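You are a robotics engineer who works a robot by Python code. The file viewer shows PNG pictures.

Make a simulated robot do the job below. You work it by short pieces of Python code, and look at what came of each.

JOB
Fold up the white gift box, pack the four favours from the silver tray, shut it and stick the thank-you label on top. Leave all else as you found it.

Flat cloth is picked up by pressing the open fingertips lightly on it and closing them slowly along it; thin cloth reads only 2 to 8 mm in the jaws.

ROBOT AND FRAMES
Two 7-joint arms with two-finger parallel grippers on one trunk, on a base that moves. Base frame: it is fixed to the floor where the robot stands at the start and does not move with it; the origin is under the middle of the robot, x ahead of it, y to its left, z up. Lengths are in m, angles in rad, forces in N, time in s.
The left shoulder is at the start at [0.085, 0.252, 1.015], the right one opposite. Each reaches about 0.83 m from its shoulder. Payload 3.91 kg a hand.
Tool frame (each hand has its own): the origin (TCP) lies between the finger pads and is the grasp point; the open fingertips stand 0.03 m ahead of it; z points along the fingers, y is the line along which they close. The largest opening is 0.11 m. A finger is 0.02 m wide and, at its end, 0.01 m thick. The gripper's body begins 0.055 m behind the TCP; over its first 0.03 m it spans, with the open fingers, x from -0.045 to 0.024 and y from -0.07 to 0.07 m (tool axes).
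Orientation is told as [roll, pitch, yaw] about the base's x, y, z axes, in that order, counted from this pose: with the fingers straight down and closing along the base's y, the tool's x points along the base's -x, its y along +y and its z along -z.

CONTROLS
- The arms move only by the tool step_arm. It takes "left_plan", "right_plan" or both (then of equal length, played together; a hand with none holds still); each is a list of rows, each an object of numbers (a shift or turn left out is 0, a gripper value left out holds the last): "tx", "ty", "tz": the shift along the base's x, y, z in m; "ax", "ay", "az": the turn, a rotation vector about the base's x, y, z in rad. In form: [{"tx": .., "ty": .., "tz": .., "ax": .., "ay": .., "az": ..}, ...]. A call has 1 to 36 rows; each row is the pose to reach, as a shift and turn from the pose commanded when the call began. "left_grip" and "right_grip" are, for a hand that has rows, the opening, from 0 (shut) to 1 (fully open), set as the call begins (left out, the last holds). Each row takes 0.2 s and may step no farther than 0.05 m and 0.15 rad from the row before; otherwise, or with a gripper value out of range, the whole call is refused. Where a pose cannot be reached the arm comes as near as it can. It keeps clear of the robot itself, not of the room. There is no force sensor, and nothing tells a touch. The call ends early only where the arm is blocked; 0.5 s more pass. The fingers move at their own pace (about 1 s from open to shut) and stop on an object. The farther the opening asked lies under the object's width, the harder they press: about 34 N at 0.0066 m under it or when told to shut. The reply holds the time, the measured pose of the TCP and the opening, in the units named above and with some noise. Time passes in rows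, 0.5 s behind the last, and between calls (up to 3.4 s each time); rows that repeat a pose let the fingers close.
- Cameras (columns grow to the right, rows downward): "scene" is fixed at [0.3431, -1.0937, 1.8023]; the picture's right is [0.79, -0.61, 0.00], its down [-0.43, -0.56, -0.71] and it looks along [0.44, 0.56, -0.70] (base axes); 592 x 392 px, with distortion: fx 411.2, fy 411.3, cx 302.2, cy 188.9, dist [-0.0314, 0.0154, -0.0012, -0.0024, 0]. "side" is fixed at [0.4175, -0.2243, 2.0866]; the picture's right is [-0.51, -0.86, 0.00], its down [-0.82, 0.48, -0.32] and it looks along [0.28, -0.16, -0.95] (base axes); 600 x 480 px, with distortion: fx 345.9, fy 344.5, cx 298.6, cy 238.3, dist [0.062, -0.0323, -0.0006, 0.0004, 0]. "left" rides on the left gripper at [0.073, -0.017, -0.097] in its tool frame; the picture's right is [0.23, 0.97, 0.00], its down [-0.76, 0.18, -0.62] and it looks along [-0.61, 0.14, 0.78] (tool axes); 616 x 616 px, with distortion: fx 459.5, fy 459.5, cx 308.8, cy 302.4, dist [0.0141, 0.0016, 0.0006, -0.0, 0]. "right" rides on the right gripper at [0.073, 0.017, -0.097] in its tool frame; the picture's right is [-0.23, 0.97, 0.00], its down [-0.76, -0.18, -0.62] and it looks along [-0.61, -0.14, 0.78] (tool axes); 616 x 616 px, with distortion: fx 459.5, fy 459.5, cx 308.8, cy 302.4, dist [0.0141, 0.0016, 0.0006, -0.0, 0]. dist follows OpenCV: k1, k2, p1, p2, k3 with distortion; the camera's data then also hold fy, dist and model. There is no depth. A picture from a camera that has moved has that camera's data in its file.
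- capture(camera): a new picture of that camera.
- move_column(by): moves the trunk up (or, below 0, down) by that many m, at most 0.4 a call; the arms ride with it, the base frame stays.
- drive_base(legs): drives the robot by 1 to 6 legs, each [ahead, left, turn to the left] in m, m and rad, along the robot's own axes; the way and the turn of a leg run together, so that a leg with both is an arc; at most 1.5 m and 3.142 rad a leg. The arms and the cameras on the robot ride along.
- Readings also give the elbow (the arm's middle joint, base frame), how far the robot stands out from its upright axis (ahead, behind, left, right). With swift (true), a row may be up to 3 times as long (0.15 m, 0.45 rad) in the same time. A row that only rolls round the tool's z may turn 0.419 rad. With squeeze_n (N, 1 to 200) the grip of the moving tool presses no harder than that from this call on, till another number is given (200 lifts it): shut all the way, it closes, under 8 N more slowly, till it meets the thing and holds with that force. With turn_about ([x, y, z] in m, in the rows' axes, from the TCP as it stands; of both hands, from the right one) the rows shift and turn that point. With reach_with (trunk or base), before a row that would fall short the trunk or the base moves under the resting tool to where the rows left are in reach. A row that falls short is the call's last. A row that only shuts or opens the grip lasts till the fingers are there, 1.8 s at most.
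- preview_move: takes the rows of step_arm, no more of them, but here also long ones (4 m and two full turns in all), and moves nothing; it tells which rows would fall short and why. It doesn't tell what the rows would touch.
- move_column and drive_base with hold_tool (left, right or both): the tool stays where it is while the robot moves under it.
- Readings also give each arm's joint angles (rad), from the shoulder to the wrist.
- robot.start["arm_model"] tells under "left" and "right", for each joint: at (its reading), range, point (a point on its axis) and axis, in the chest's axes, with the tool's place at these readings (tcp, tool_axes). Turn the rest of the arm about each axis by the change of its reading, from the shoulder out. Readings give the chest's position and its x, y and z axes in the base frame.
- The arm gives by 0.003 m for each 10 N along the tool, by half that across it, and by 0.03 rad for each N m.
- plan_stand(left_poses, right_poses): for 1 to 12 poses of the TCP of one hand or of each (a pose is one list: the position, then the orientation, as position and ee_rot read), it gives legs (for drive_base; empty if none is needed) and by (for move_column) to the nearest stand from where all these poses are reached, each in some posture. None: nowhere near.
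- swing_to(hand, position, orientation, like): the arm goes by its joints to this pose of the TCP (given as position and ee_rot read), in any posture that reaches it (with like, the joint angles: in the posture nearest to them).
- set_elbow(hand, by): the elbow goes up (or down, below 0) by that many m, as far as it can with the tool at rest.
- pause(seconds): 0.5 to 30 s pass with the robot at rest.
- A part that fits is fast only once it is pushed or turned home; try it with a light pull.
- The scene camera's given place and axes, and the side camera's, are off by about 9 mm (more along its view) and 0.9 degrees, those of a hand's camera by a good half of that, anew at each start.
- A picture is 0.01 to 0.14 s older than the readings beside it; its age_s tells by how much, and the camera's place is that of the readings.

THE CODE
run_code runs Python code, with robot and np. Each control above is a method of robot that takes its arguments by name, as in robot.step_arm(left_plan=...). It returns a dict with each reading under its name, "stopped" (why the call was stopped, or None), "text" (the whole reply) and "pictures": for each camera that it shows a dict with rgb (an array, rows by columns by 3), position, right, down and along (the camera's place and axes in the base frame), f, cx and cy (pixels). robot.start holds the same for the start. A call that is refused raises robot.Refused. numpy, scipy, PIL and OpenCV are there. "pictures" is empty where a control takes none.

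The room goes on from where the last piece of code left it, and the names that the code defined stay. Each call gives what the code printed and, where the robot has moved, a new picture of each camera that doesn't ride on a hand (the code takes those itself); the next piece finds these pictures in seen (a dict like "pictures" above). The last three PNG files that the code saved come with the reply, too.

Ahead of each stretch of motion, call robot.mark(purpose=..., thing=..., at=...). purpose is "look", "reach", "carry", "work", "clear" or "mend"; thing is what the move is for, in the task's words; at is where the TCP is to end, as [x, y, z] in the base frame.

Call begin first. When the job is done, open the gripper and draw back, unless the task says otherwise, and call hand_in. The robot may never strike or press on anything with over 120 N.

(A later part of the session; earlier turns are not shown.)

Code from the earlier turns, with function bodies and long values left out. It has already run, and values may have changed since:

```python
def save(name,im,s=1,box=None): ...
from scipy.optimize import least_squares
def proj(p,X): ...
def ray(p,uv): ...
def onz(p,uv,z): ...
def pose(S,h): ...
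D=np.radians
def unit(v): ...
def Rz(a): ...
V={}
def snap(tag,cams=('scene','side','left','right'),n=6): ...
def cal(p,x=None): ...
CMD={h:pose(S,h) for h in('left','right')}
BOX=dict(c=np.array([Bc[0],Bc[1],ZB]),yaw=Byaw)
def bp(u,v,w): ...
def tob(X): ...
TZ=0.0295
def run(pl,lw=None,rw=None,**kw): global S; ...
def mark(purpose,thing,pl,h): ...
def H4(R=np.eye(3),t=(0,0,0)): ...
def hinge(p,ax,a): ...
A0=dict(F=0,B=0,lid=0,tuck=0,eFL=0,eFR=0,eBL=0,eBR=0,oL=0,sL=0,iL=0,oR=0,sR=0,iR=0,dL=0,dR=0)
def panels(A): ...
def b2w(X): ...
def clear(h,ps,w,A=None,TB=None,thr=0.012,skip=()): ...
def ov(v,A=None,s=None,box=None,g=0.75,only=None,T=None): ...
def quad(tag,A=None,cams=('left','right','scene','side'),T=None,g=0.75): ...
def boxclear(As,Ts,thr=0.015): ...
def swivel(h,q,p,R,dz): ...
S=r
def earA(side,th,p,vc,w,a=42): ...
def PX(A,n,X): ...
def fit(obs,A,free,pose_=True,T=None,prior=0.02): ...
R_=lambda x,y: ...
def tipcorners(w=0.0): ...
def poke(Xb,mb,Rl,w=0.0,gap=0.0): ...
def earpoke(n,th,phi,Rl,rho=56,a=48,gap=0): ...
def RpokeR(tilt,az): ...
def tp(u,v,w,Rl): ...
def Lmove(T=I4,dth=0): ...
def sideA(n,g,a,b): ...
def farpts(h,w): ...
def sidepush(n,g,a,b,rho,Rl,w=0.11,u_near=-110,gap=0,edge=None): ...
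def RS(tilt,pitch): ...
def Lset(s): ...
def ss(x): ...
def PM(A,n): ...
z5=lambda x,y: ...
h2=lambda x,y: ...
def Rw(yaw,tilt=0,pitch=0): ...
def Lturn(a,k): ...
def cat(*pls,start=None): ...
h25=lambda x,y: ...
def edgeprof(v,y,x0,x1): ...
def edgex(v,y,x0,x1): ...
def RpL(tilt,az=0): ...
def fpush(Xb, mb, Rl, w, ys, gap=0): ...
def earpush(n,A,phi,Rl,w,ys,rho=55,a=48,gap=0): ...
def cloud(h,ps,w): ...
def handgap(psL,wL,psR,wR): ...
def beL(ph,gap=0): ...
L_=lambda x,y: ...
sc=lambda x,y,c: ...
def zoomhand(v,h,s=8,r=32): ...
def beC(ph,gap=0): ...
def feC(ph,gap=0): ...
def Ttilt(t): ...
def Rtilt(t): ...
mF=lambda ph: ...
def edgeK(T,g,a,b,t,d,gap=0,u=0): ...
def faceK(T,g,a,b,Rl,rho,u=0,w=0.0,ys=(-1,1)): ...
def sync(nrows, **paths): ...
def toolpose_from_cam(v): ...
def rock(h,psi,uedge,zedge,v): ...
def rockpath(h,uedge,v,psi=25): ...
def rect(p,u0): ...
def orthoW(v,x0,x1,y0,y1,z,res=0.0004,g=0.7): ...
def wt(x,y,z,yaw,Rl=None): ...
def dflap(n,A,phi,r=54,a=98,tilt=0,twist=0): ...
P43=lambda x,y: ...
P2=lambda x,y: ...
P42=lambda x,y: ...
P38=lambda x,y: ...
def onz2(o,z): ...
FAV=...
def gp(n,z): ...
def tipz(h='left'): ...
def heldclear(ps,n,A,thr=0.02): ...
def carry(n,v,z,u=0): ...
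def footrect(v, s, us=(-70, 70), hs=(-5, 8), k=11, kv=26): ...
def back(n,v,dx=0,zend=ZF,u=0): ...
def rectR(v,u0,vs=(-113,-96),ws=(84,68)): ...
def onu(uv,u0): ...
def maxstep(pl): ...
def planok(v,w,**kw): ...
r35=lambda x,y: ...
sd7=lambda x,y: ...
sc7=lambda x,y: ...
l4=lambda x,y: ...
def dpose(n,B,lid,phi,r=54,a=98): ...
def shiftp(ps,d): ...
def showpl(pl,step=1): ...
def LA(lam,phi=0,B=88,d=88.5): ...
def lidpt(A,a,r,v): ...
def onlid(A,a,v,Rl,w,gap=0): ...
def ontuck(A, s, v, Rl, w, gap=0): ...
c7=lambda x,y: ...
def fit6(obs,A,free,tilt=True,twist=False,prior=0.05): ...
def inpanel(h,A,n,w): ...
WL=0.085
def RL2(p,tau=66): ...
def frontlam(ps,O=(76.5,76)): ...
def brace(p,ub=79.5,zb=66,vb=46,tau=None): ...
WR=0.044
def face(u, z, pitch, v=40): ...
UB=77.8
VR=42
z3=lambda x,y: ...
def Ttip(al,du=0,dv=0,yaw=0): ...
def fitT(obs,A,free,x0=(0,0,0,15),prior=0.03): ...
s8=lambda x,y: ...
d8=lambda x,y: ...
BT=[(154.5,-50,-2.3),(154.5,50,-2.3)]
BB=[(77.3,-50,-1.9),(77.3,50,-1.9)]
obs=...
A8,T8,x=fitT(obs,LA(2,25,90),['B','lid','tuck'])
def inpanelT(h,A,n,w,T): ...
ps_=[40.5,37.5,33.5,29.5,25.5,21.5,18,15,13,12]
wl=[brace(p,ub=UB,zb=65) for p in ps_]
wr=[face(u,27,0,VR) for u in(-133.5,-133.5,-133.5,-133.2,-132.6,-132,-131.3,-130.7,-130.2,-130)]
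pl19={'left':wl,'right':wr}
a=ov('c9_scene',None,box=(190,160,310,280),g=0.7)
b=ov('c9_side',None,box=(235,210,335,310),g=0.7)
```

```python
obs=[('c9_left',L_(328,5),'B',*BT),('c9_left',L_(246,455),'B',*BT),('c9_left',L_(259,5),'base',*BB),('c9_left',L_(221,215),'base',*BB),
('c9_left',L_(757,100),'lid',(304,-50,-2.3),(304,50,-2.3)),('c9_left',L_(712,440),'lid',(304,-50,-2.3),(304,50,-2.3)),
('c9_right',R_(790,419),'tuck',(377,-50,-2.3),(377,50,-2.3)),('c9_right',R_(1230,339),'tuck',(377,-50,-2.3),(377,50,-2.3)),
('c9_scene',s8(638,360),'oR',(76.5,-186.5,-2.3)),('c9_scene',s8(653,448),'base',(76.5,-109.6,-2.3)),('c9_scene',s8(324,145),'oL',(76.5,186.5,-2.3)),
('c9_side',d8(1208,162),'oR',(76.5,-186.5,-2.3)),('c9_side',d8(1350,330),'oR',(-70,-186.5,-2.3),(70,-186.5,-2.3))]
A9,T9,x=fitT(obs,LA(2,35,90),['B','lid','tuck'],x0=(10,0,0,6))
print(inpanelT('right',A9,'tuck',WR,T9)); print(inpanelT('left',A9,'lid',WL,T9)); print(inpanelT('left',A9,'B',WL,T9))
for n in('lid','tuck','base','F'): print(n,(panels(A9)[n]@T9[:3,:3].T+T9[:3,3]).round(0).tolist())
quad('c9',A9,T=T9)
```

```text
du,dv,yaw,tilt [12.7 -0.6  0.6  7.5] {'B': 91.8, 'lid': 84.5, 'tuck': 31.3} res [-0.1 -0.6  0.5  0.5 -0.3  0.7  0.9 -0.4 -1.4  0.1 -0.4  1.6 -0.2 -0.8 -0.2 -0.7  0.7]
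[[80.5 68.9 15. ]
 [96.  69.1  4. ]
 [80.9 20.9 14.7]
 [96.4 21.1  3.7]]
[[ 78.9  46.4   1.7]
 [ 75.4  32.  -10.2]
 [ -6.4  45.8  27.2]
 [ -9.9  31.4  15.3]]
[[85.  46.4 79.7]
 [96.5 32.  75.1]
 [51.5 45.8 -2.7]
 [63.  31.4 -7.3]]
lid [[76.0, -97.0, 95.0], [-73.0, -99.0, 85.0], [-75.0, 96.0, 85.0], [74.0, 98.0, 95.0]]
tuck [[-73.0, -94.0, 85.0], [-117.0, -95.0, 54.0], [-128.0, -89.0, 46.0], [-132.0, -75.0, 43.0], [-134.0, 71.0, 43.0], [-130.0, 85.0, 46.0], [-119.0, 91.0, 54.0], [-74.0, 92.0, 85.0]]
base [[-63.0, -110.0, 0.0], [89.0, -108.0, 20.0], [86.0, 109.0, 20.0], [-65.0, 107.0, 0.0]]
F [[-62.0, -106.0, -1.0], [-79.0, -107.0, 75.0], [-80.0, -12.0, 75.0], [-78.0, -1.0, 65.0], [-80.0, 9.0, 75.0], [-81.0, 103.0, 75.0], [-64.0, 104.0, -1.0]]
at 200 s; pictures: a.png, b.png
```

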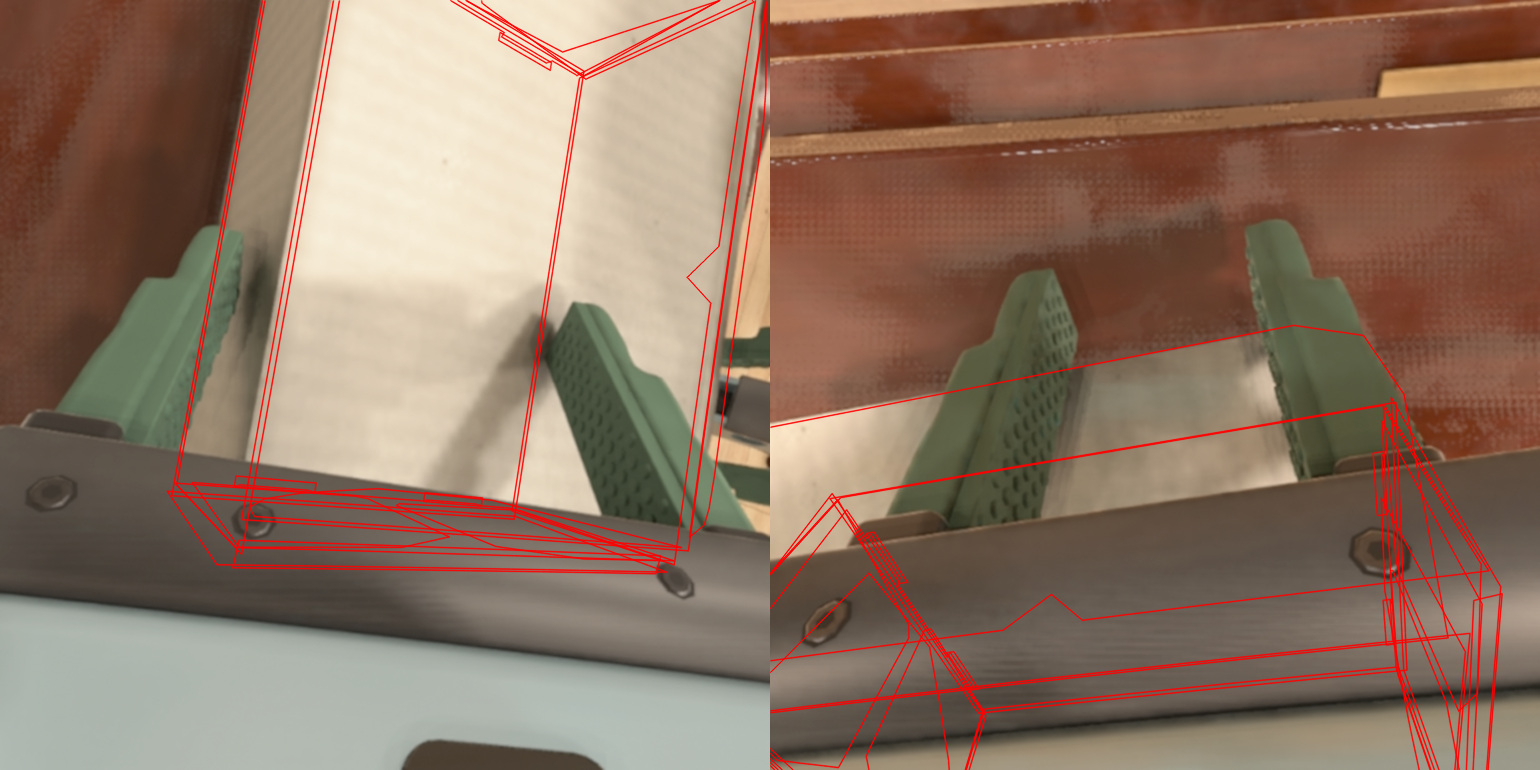

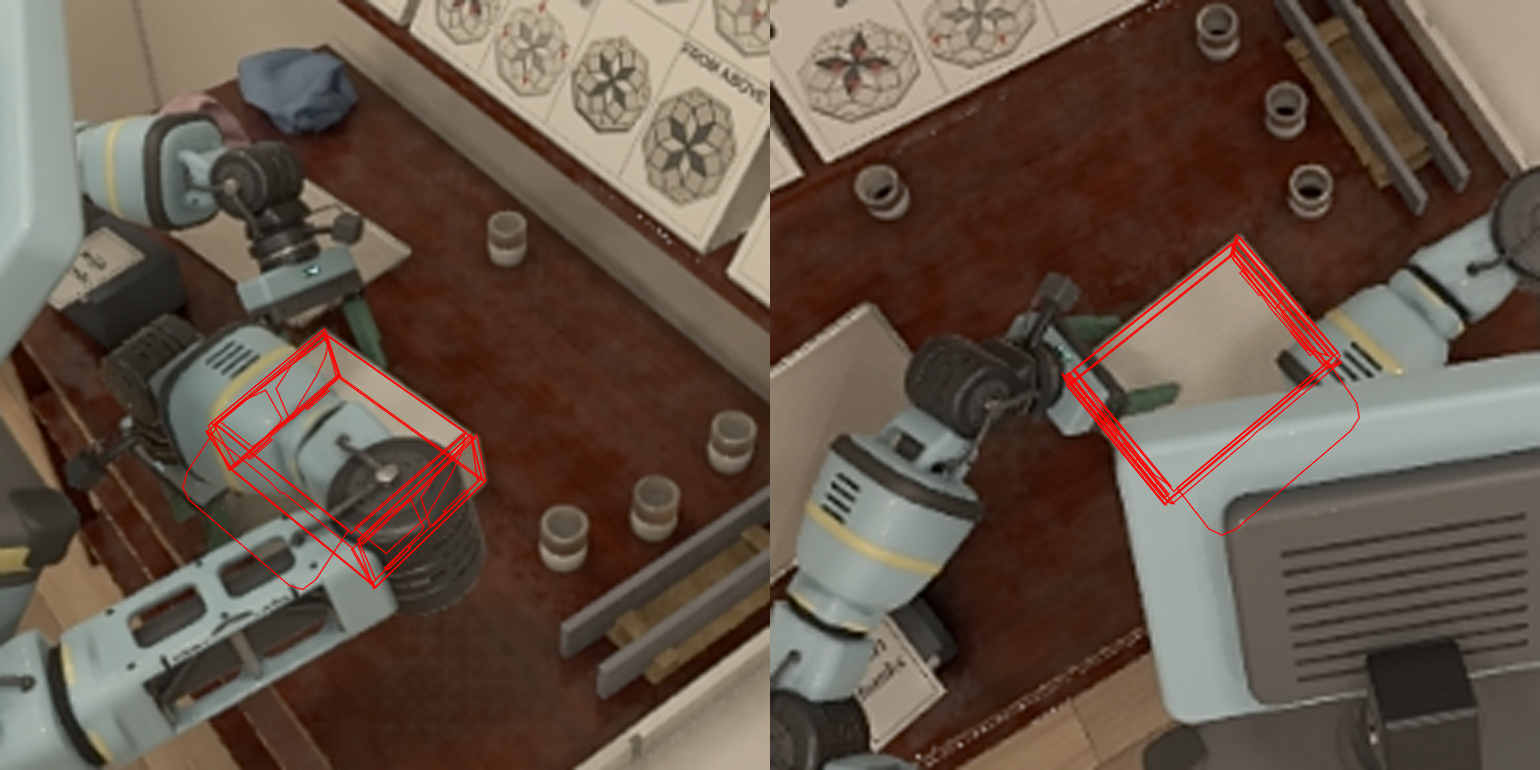

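```python
BOX['c']=bp(12.7,-0.6,0); BOX['yaw']+=0.6
print(tob(CMD['right'][0]),tob(CMD['left'][0]))
UB=77.5
pl20=sync([6],left=[brace(12.6,ub=UB,zb=65)],right=[face(-131,28,0,VR+1)])
showpl(pl20,2)
mark('mend','gift box: let it settle flat',pl20,'left')
run(pl20)
snap('c10'); quad('c10',LA(4,40,91.5))
```

```text
[-151.7456   44.1915   56.5   ] [ 29.8565  57.0111 100.7898]
left
   0 tcp [ 32.  57. 101.] tip [27. 38. 79.] x [ 0.13 -0.77  0.63] z [-0.17 -0.64 -0.75]
   2 tcp [ 36.  57. 101.] tip [31. 38. 79.] x [ 0.13 -0.77  0.63] z [-0.17 -0.64 -0.75]
   4 tcp [ 40.  57. 101.] tip [35. 38. 79.] x [ 0.14 -0.77  0.63] z [-0.17 -0.64 -0.75]
   5 tcp [ 42.  57. 101.] tip [37. 38. 79.] x [ 0.14 -0.77  0.63] z [-0.17 -0.64 -0.75]
right
   0 tcp [-150.   44.   57.] tip [-150.   44.   27.] x [-1.    0.01  0.  ] z [ 0.  0. -1.]
   2 tcp [-146.   44.   57.] tip [-146.   44.   28.] x [-1.    0.01  0.  ] z [ 0.  0. -1.]
   4 tcp [-142.   43.   57.] tip [-142.   43.   28.] x [-1.  0.  0.] z [ 0.  0. -1.]
   5 tcp [-141.   43.   57.] tip [-141.   43.   28.] x [-1.  0.  0.] z [ 0.  0. -1.]
EXTRA ["left joints allow a turn about the tool's z of: [2.618, -4.189]", "right joints allow a turn about the tool's z of: [1.396, -4.538]"]
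t 201.8 chest [ 0.2775 -0.303   1.027 ]
  left box [ 41.7  56.7 103. ] dev mm [-0.3 -0.1  1.8] rot [-0.001 -0.     0.003] w 0.0858 q [ 1.98  0.57 -1.32  1.62 -1.28  1.14 -0.36] el [0.58 0.1  0.96]
  right box [-144.5   42.8   57.1] dev mm [-3.9 -0.9 -0.4] rot [-0.003  0.002  0.   ] w 0.044 q [ 2.34  0.26 -1.73  2.08  1.66 -1.39  1.63] el [ 0.62 -0.61  1.06]
at 202 s; pictures: scene, side, a.png, b.png
```

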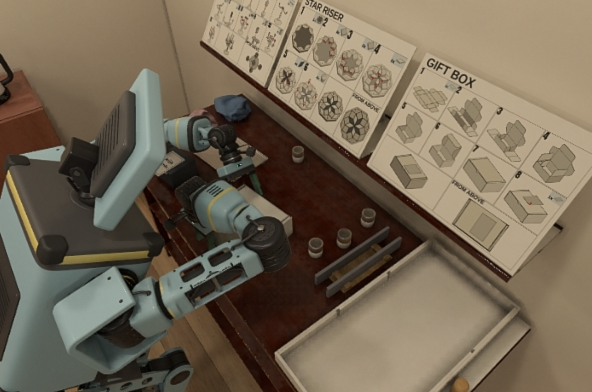

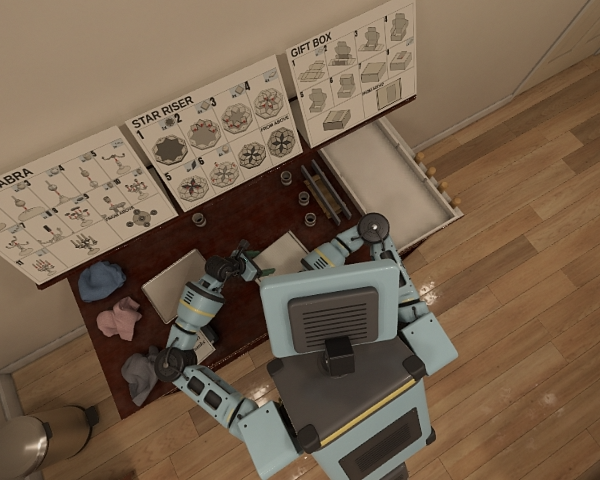

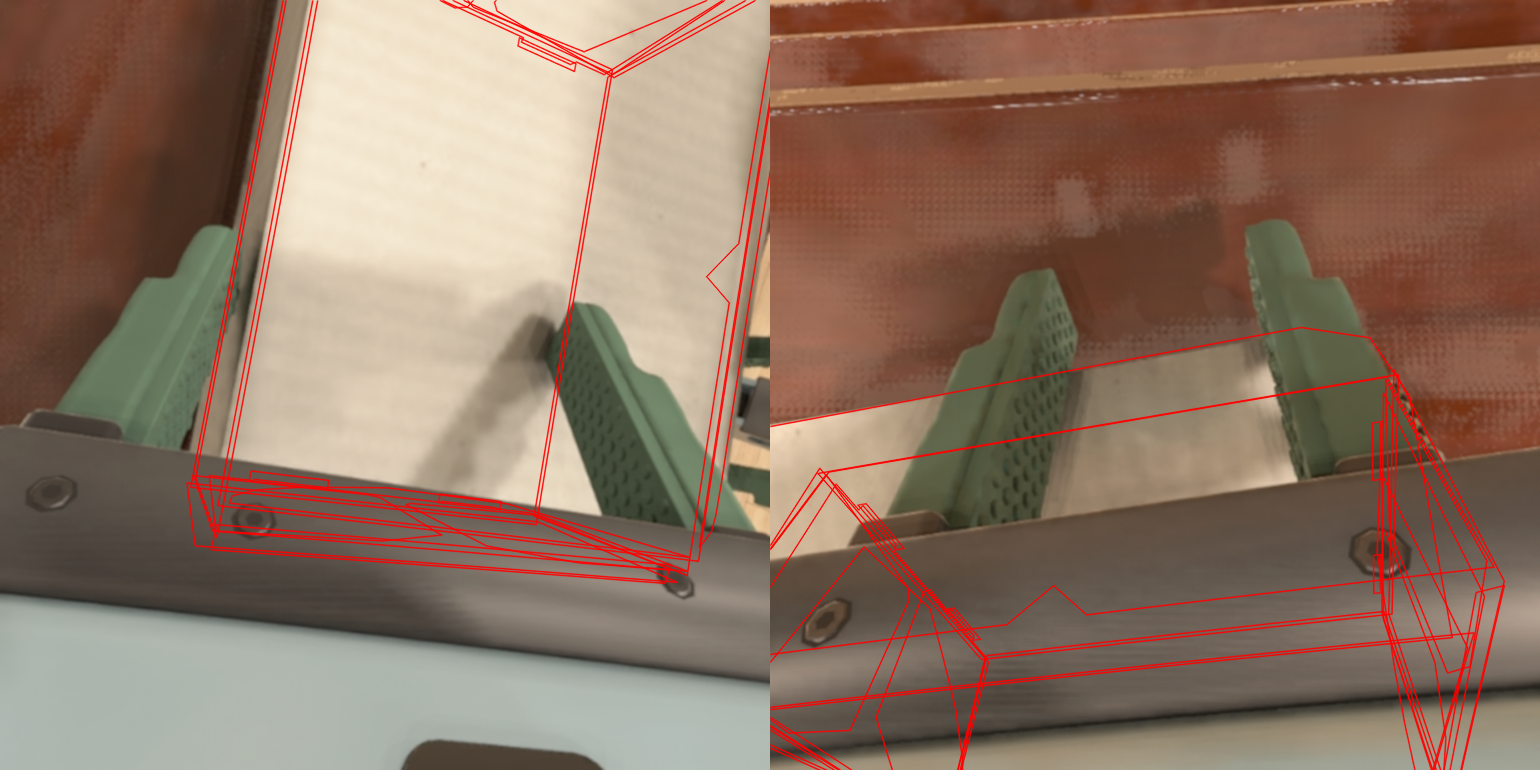

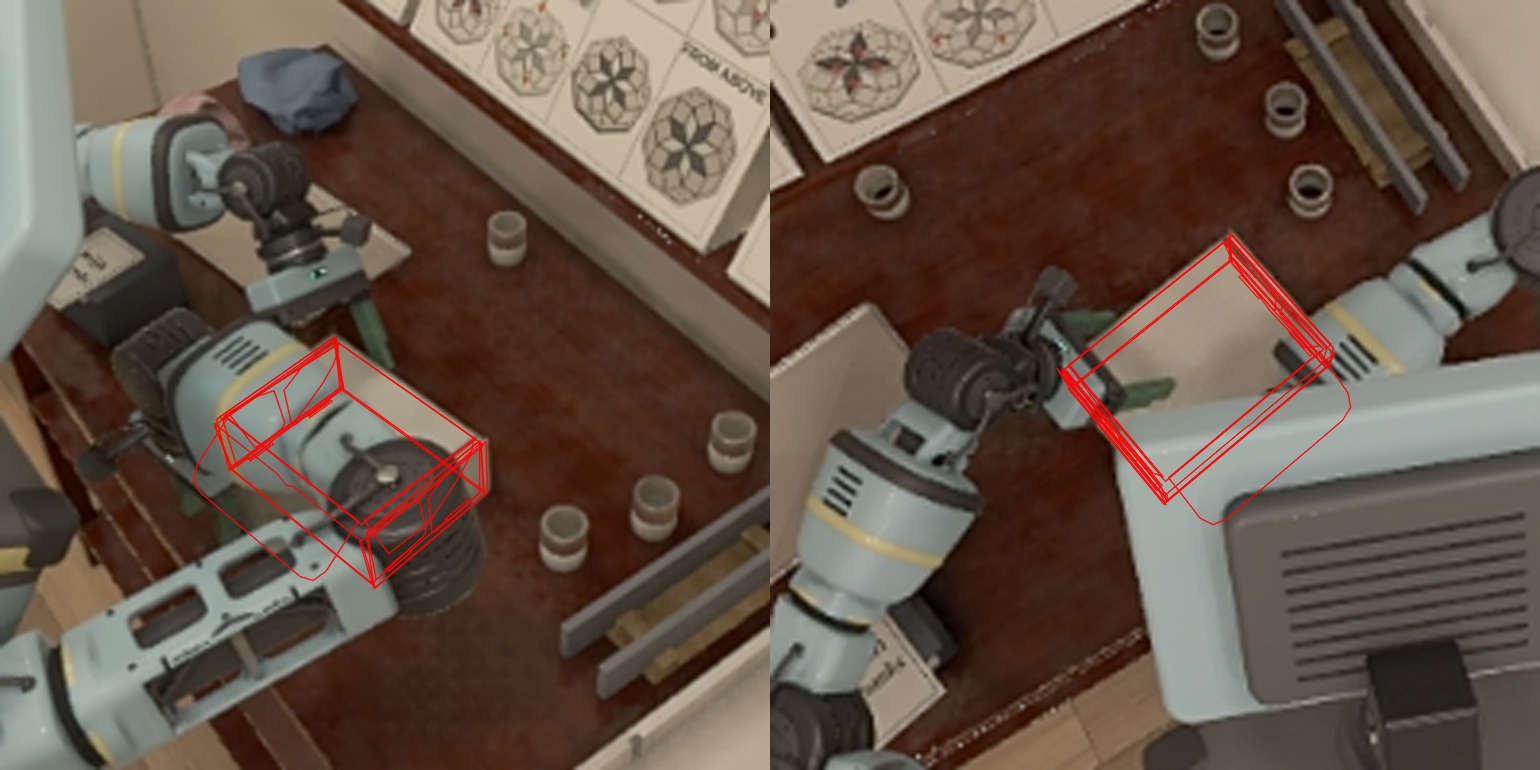

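```python
def twolink(tip,O=(75,76)):
    d=np.array(tip)-O; r=np.hypot(*d); a=np.degrees(np.arctan2(d[1],-d[0]))
    return a+np.degrees(np.arccos((149.5**2+r*r-73**2)/(2*149.5*r))), np.degrees(np.arccos((r*r-149.5**2-73**2)/(2*149.5*73)))
fs=[(-128,31,0),(-122,37,1),(-114.5,45,2),(-107,54,4),(-99.5,63.5,6),(-92.5,73,8),(-85.5,81,10),(-78,85,12),(-71,85.5,14),(-66,85.5,15),(-64,85.5,15)]
wr=[face(u,z,p,VR+1) for u,z,p in fs]; lam=[]
for u,z,p in fs:
    tip=(u-2.5-17*np.sin(D(p))+1,z+17*np.cos(D(p))); l,f=twolink(tip); lam.append(l); print(np.round(tip),round(l,1),round(f,1))
pp=[min(43,l+10.5) for l in lam]; print(np.round(pp,1))
wl=[brace(p,ub=UB-0.8*min(1,i/3),zb=65) for i,p in enumerate(pp)]
pl21={'left':wl,'right':wr}; print(maxstep(pl21)); print([frontlam(w,(75,76))[0] for w in wl])
As=[LA(l,twolink((u-1.5-17*np.sin(D(p)),z+17*np.cos(D(p))))[1],91) for l,(u,z,p) in zip(lam,fs)]
clear('right',wr,WR,As,thr=0.015); clear('left',wl,WL,As,thr=0.015); handgap(wl,WL,wr,WR)
```

```text
[-130.   48.] 7.2 46.9
[-124.   54.] 11.2 55.6
[-117.   62.] 16.0 65.0
[-110.   71.] 20.6 72.8
[-103.   80.] 25.2 79.6
[-96.  90.] 29.6 85.1
[-90.  98.] 33.5 90.0
[-83. 102.] 36.2 95.4
[-77. 102.] 37.5 100.6
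[-72. 102.] 38.3 104.4
[-70. 102.] 38.6 106.0
[17.7 21.7 26.5 31.1 35.7 40.1 43.  43.  43.  43.  43. ]
[(np.float64(0.004), np.float64(0.088)), (np.float64(0.011), np.float64(0.035))]
[np.float64(9.8), np.float64(14.1), np.float64(19.1), np.float64(24.0), np.float64(29.0), np.float64(33.8), np.float64(37.0), np.float64(37.0), np.float64(37.0), np.float64(37.0), np.float64(37.0)]
right close: f+-tuck 0@10, f--tuck 0@10, f+-F 4@10, f--F 4@10, body-lid 12@10, body-tuck 13@10
left close: f+-lid 0@8, f--B 2@6, f--lid 6@0
hand gap 71 ('f+', 'body', 10)
at 202 s; pictures: none, as the robot has not moved
```

```python
pp=[15.5,21,26.5,31.5,36,40,42.5,44,44,44,44]
wl=[brace(p,ub=UB-0.8*min(1,i/3),zb=65) for i,p in enumerate(pp)]
pl21={'left':wl,'right':wr}
mark('work','tuck flap of the gift box lid',pl21,'right')
run(pl21)
A11=LA(38,105,91); snap('c11'); quad('c11',A11)
```

```text
EXTRA ["left joints allow a turn about the tool's z of: [2.618, -4.014]", "right joints allow a turn about the tool's z of: [1.396, -4.538]"]
t 204.4 chest [ 0.2776 -0.3029  1.027 ]
  left box [ 66.4  57.3 114.5] dev mm [1.1 0.7 0.2] rot [-0.    -0.     0.006] w 0.0854 q [ 1.96  0.39 -1.24  1.13 -0.9   1.5  -0.39] el [0.61 0.05 0.96]
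  right box [-81.9  42.8 111.2] dev mm [-1.1 -0.4 -0.3] rot [0.002 0.003 0.005] w 0.044 q [ 2.44  0.27 -1.69  2.04  1.52 -1.42  1.6 ] el [ 0.61 -0.62  1.1 ]
at 204 s; pictures: scene, side, a.png, b.png
```

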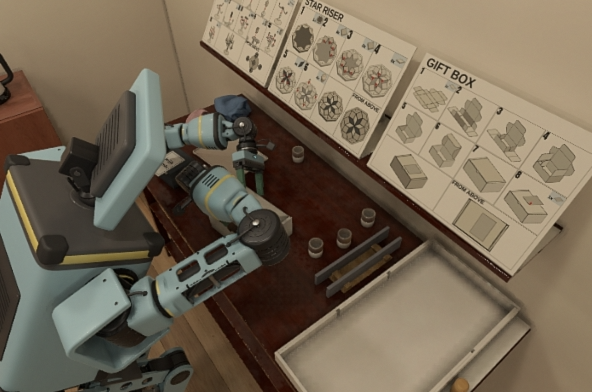

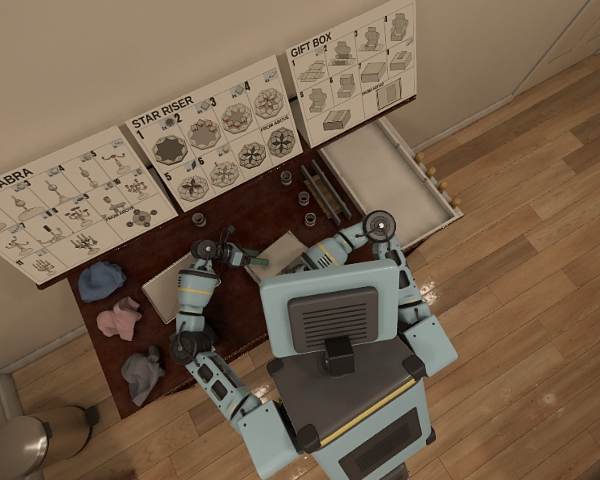

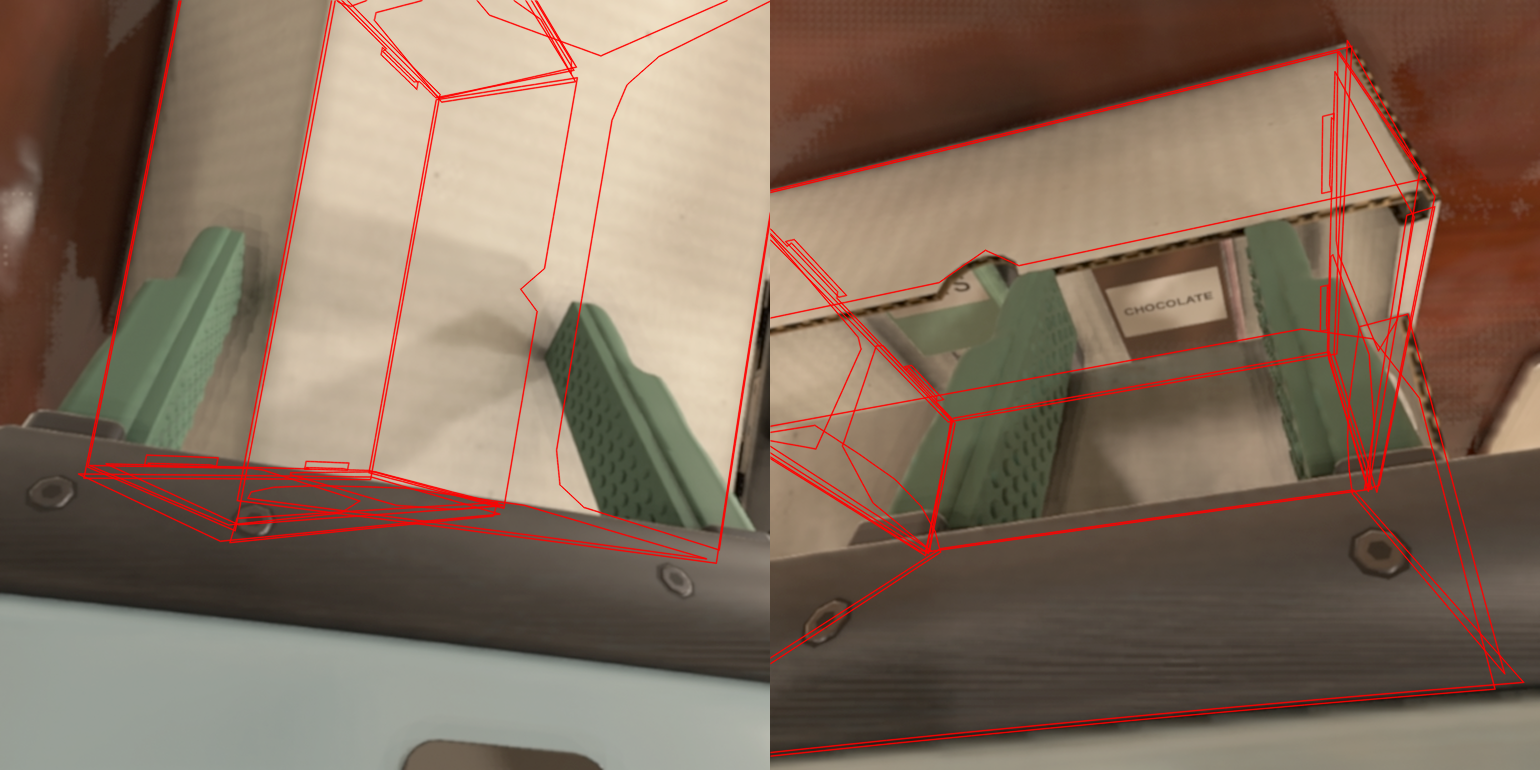

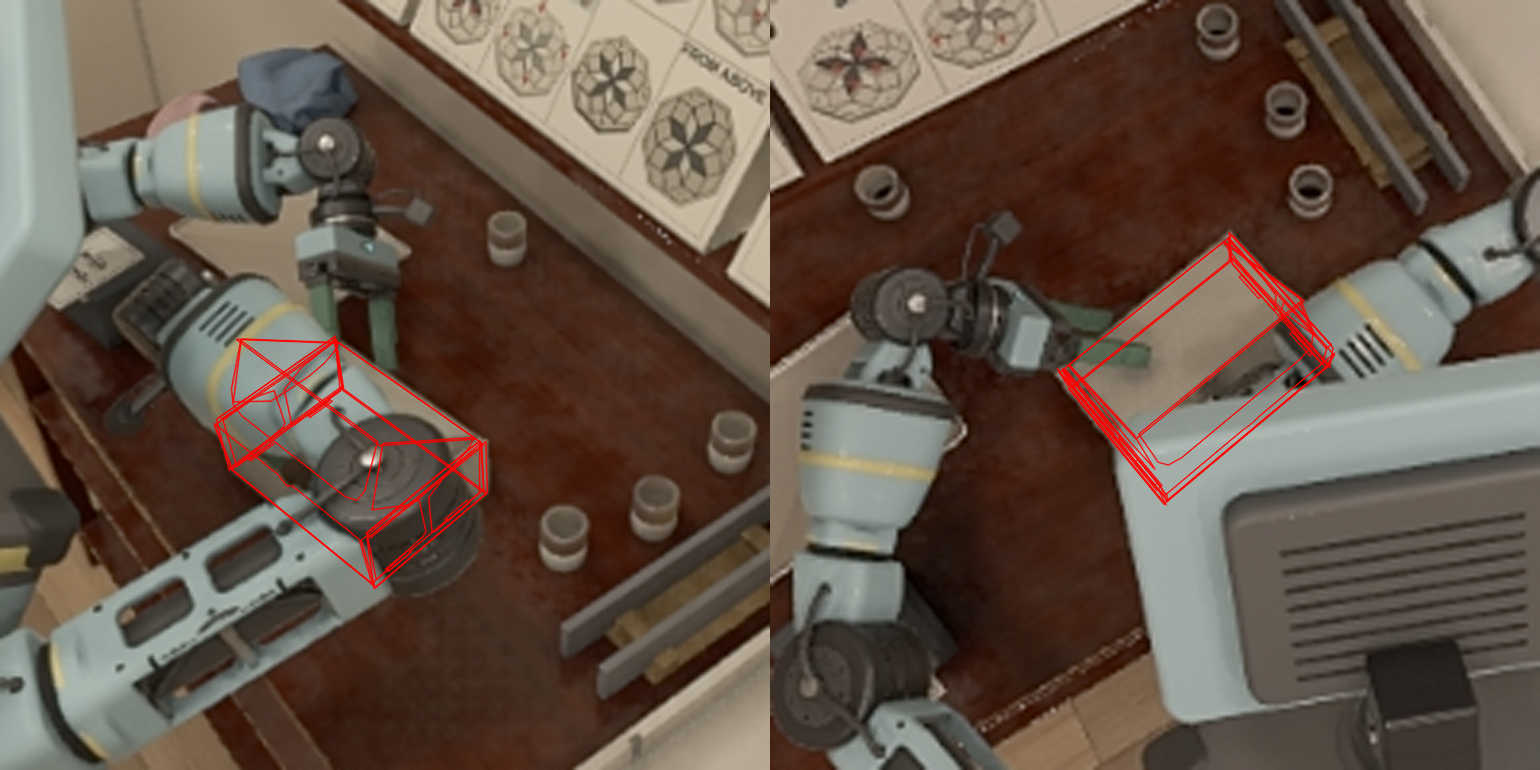

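```python
FT=[(-154,-50,-1.15),(-154,50,-1.15)]
obs=[('c11_left',L_(331,5),'B',*BT),('c11_left',L_(243,455),'B',*BT),('c11_left',L_(177,5),'base',*BB),('c11_left',L_(130,270),'base',*BB),
('c11_left',L_(766,280),'lid',(304,-50,-2.3),(304,50,-2.3)),('c11_left',L_(734,480),'lid',(304,-50,-2.3),(304,50,-2.3)),
('c11_right',R_(790,422),'tuck',(377,-50,-2.3),(377,50,-2.3)),('c11_right',R_(1230,344),'tuck',(377,-50,-2.3),(377,50,-2.3)),
('c11_right',R_(790,326),'F',*FT),('c11_right',R_(1380,200),'F',*FT),
('c11_right',R_(790,185),'base',(-77.3,-50,-1.9),(-77.3,50,-1.9)),('c11_right',R_(1300,56),'base',(-77.3,-50,-1.9),(-77.3,50,-1.9)),
('c11_right',R_(1440,203),'oL',(-76.5,186.5,-2.3)),
('c11_scene',sc(488,440,'scene'),'oR',(76.5,-186.5,-2.3)),('c11_side',sc(1230-770,232,'side'),'oR',(76.5,-186.5,-2.3))]
A11b,T11,x=fitT(obs,A11,['B','F','lid','tuck'],x0=(0,0,0,0))
for n in('tuck','F'): print(n,(panels(A11b)[n]@T11[:3,:3].T+T11[:3,3]).round(0).tolist())
p=cal(V['c11_right'])
for nm,uv,z in(('choc label',R_(1108,287),24),('choc label',R_(1218,266),24),('choc label',R_(1124,339),24),('choc label',R_(1227,318),24),('mint rear',R_(925,355),24)):
    print(nm,tob(onz(p,uv,BOX['c'][2]+z/1000)).round(0))
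B_=dict(BOX); BOX.update(c=np.array([0.7149,-0.333,0.7627]),yaw=6.4857); p=cal(V['c0_left'])
for uv in(L_(333,258),L_(503,291),L_(314,351),L_(467,380),L_(352,83),L_(570,145)): print('before',tob(onz(p,uv,BOX['c'][2]+0.024)).round(0))
BOX.update(B_)
quad('c11',None,cams=('left','right'))
```

```text
du,dv,yaw,tilt [ 1.3 -0.6  0.2  1.6] {'B': 88.3, 'F': 88.7, 'lid': 54.2, 'tuck': 106.2} res [ 0.5 -0.5  0.7  2.   0.2 -0.2  0.4 -0.4 -0.   0.  -0.   0.   0.2 -1.7 -1.5  0.5  1.3 -1. ]
tuck [[-42.0, -94.0, 168.0], [-60.0, -94.0, 118.0], [-65.0, -88.0, 104.0], [-66.0, -74.0, 100.0], [-67.0, 72.0, 100.0], [-65.0, 86.0, 104.0], [-61.0, 92.0, 118.0], [-42.0, 92.0, 168.0]]
F [[-74.0, -106.0, -1.0], [-78.0, -106.0, 76.0], [-78.0, -11.0, 76.0], [-77.0, -1.0, 66.0], [-78.0, 10.0, 76.0], [-78.0, 104.0, 76.0], [-74.0, 104.0, -1.0]]
choc label [[-22.  15.  24.]]
choc label [[-21.  57.  24.]]
choc label [[ 9. 13. 24.]]
choc label [[ 8. 57. 24.]]
mint rear [[ -5. -70.  24.]]
before [[-9. 16. 24.]]
before [[-9. 59. 24.]]
before [[20. 16. 24.]]
before [[20. 59. 24.]]
before [[-47.  14.  24.]]
before [[-46.  61.  24.]]
at 204 s; pictures: a.png
```

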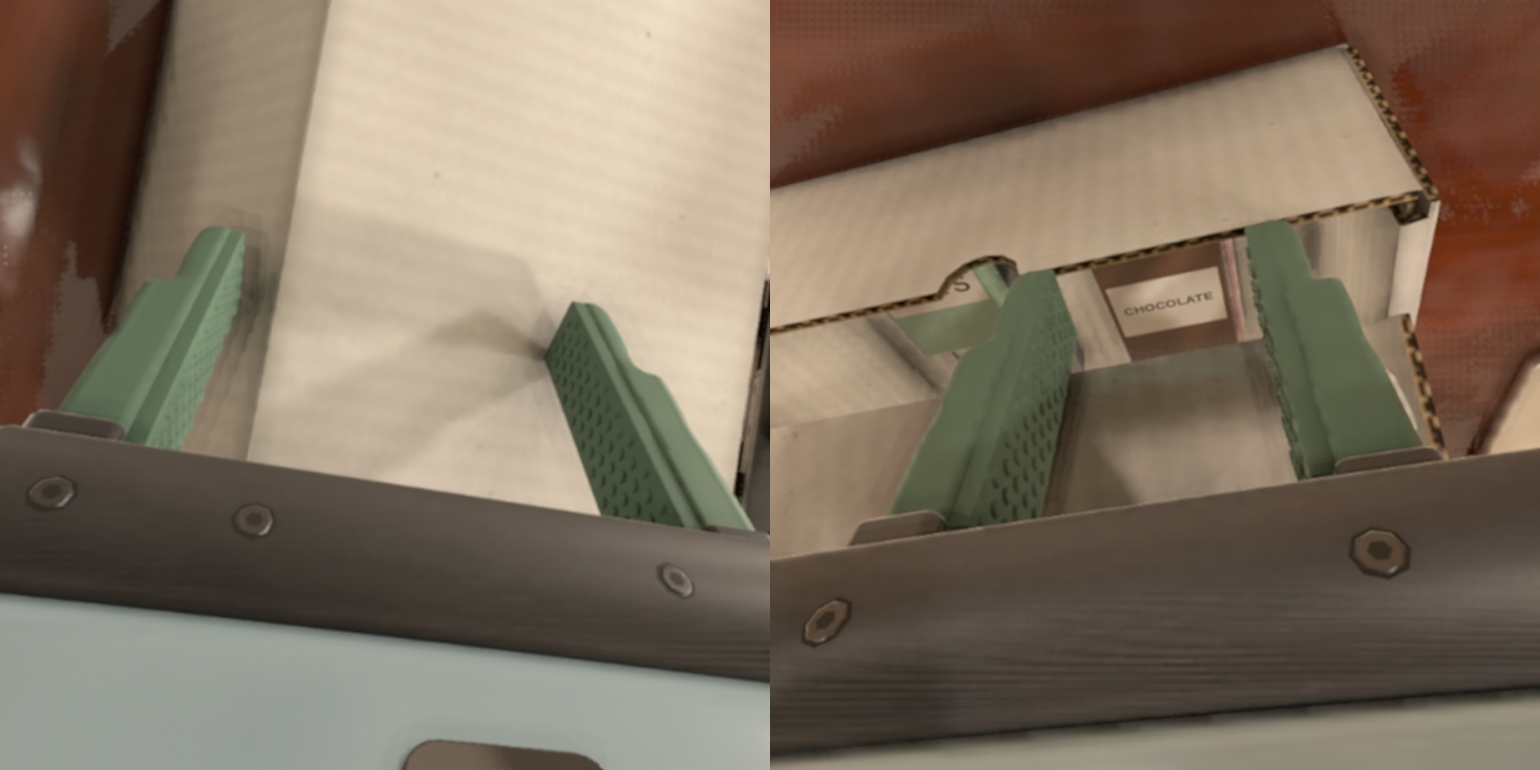

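```python
snap('c11b',('right',),16)
a=ov('c11b_right',None,box=(40,160,280,340),s=6,g=0.9); save('a.png',a)
B_=dict(BOX); BOX.update(c=np.array([0.7149,-0.333,0.7627]),yaw=6.4857); p=cal(V['c0_left'])
for nm,uv,z in(('mint front-left',L_(163,105),24),('mint rear-left',L_(157,376),24),('mint label f',L_(143,232),24),('mint label r',L_(146,303),24),('tea front-left',L_(238,95),12),('tea rear-left',L_(212,372),12)): print('before',nm,tob(onz(p,uv,BOX['c'][2]+z/1000)).round(0))
p=cal(V['c1_side']); print(p['position'])
b=orthoW('c1_side',0.62,0.81,-0.46,-0.21,0.7627+0.024,0.0003) if False else None
BOX.update(B_)
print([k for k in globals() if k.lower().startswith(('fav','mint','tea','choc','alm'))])
save('b.png',np.concatenate([ov('c1_side',None,box=(265,240,315,290),g=0.8),ov('c4_right',None,box=(230,0,530,300),g=0.8)],1))
```

```text
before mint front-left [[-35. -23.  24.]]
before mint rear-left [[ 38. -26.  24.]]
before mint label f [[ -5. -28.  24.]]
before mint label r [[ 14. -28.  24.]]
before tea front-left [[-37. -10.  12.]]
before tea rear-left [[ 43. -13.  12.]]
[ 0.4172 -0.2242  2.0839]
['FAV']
at 204 s; pictures: a.png, b.png
```

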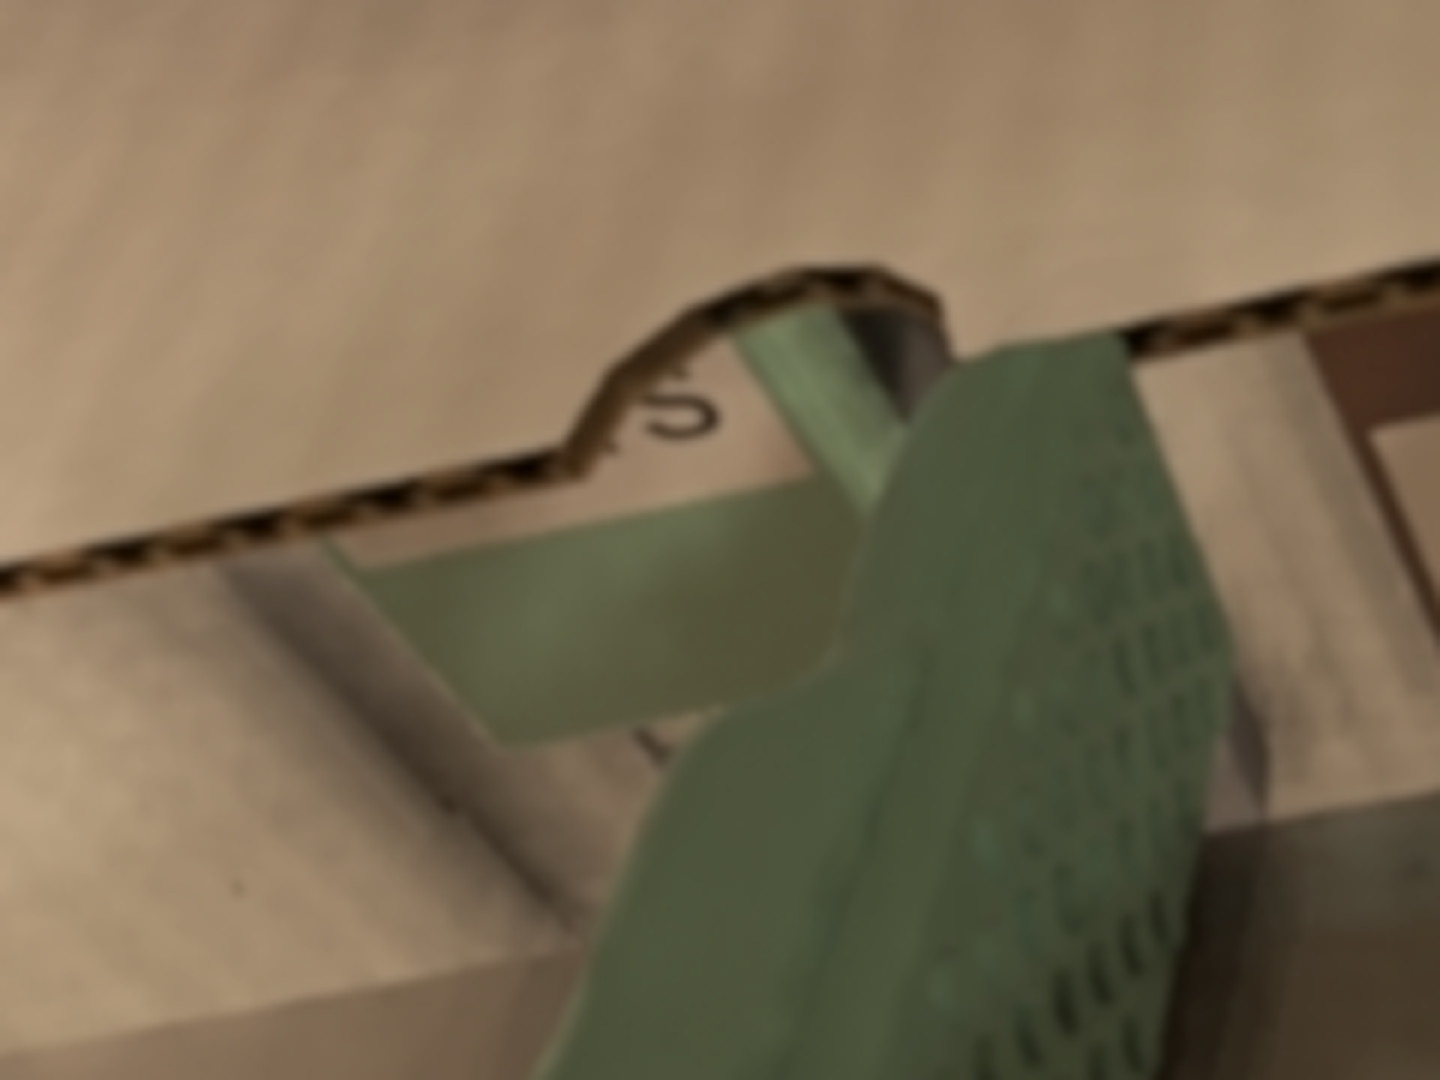

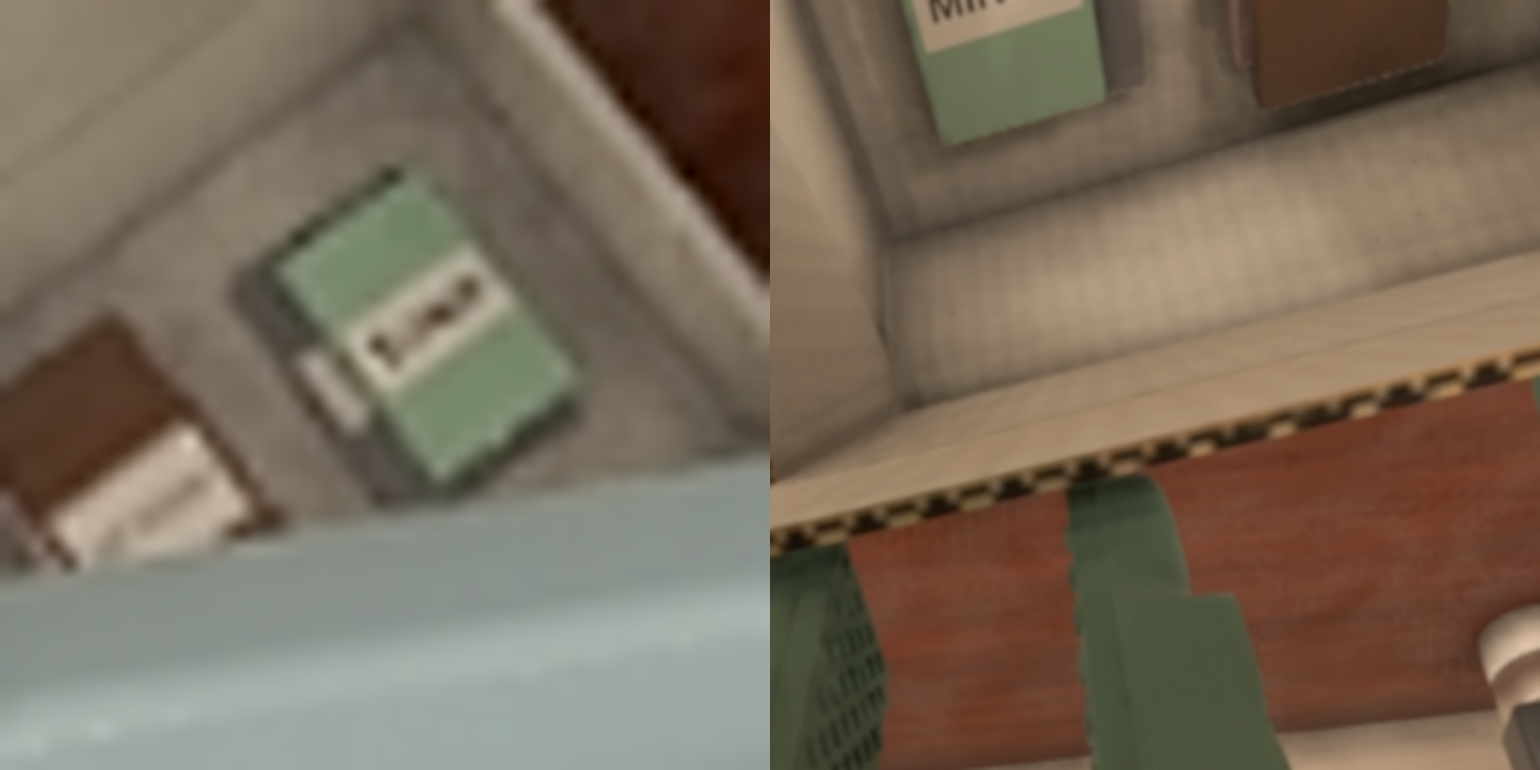

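```python
print(FAV)
z6=lambda x,y: np.array([40+(x+.5)/6-.5,160+(y+.5)/6-.5])
p=cal(V['c11b_right']); print('cam',tob(p['position']).round(0))
for z in(20,24,28,32):
    print(z,[tob(onz(p,z6(*uv),BOX['c'][2]+z/1000))[:2].round(1).tolist() for uv in((505,748),(358,572),(815,468),(730,330),(720,710))])
print('tea',[tob(onz(p,z6(*uv),BOX['c'][2]+0.011))[:2].round(1).tolist() for uv in((645,740),(1268,780))])
ims=[ov('c0_left',None,box=(0,0,330,330),g=0.8),ov('c2_right',None,box=(290,0,530,240),g=0.8)]
save('a.png',np.concatenate(ims,1))
print([k for k in V if k.endswith(('left','right'))][-40:])
```

```text
{'tea': [0.842, -0.0309, 5.7, 79, 53, 11], 'mints': [0.9083000000000001, -0.022600000000000002, 8.2, 68, 44, 11], 'almonds': [0.893, 0.0945, 8.4, 87, 55, 11], 'chocolate': [0.8175, 0.0818, 8.5, 97, 46, 11]}
cam [-169.   58.  184.]
20 [[[-0.4, -73.8, 20.0]], [[-24.3, -73.1, 20.0]], [[-25.4, -31.8, 20.0]], [[-40.7, -31.5, 20.0]], [[0.1, -53.1, 20.0]]]
24 [[[-4.5, -70.5, 24.0]], [[-27.8, -69.9, 24.0]], [[-28.9, -29.6, 24.0]], [[-43.8, -29.3, 24.0]], [[-4.0, -50.4, 24.0]]]
28 [[[-8.6, -67.3, 28.0]], [[-31.4, -66.7, 28.0]], [[-32.4, -27.4, 28.0]], [[-47.0, -27.1, 28.0]], [[-8.2, -47.6, 28.0]]]
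32 [[[-12.7, -64.1, 32.0]], [[-34.9, -63.5, 32.0]], [[-36.0, -25.2, 32.0]], [[-50.1, -24.9, 32.0]], [[-12.3, -44.9, 32.0]]]
tea [[[11.5, -68.0, 11.0]], [[34.0, -13.2, 11.0]]]
['s47_right', 's47b_right', 's48_left', 's48_right', 's48b_left', 's49_left', 's49_right', 's50_left', 's51_left', 's51_right', 's51b_left', 's52_left', 's53_left', 's53_right', 's53b_right', 'c0_left', 'c0_right', 'c1_left', 'c1_right', 'c2_left', 'c2_right', 'c3_left', 'c3_right', 'c4_left', 'c4_right', 'c5_left', 'c5_right', 'c6_left', 'c6_right', 'c7_left', 'c7_right', 'c8_left', 'c8_right', 'c9_left', 'c9_right', 'c10_left', 'c10_right', 'c11_left', 'c11_right', 'c11b_right']
at 204 s; pictures: a.png
```

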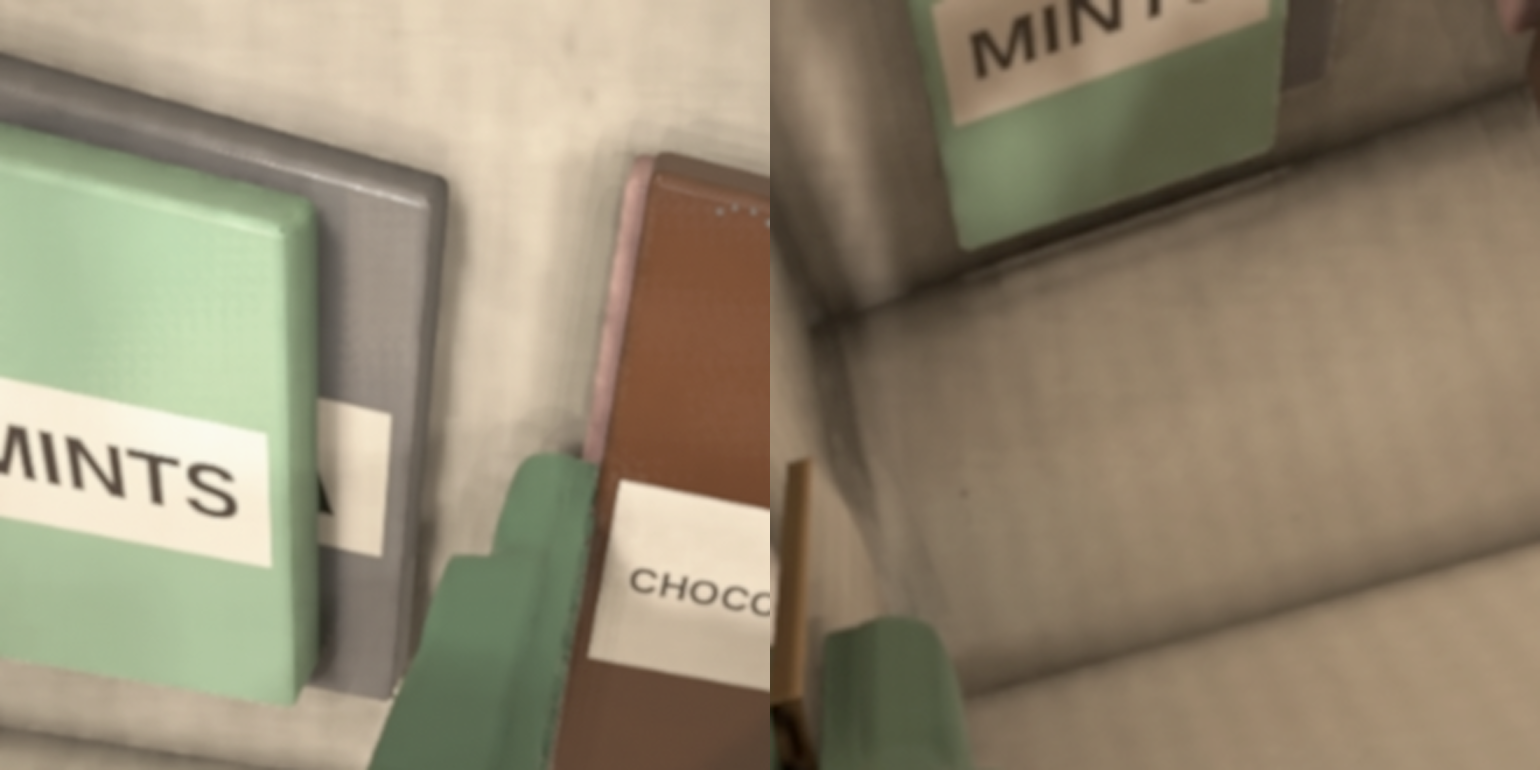

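```python
ps_=[41.5,38,34.5,31,28,25.5,24,22.5,20,17,14.5,13]
ubs=[76.7]*7+[77.5,78.5,79.5,80.3,80.7]
wl=[brace(p,ub=u,zb=65) for p,u in zip(ps_,ubs)]
fs=[(-64,84.5,15),(-64.5,84,15),(-65.5,84,15),(-66.5,84,15),(-67.5,84,15),(-68.5,84,15),(-71,85,15),(-79,87,15),(-90,92,15),(-99,98,15),(-104,103,15),(-106,105,15)]
wr=[face(u,z,p,VR+1) for u,z,p in fs]
print([float(frontlam(w,(77,76))[0]) for w in wl])
pl22={'left':wl,'right':wr}
mark('work','gift box lid: tuck it in and shut it',pl22,'left')
run(pl22)
A12=LA(5,92,86); snap('c12'); quad('c12',A12)
```

```text
[34.5, 30.7, 27.0, 23.3, 20.2, 17.6, 16.0, 14.6, 12.2, 9.1, 6.6, 5.0]
EXTRA ["left joints allow a turn about the tool's z of: [2.618, -4.189]", "right joints allow a turn about the tool's z of: [1.222, -4.712]"]
t 207.2 chest [ 0.2775 -0.3028  1.0265]
  left box [ 44.4  55.7 103.1] dev mm [-0.9 -1.2  1.7] rot [-0.004  0.001  0.001] w 0.0856 q [ 2.    0.56 -1.33  1.6  -1.26  1.14 -0.37] el [0.59 0.1  0.97]
  right box [-124.    42.7  132.2] dev mm [-1.1 -0.5  1.2] rot [ 0.004 -0.001  0.001] w 0.044 q [ 2.51  0.28 -1.65  2.16  1.58 -1.44  1.71] el [ 0.61 -0.62  1.12]
at 207 s; pictures: scene, side, a.png, b.png
```

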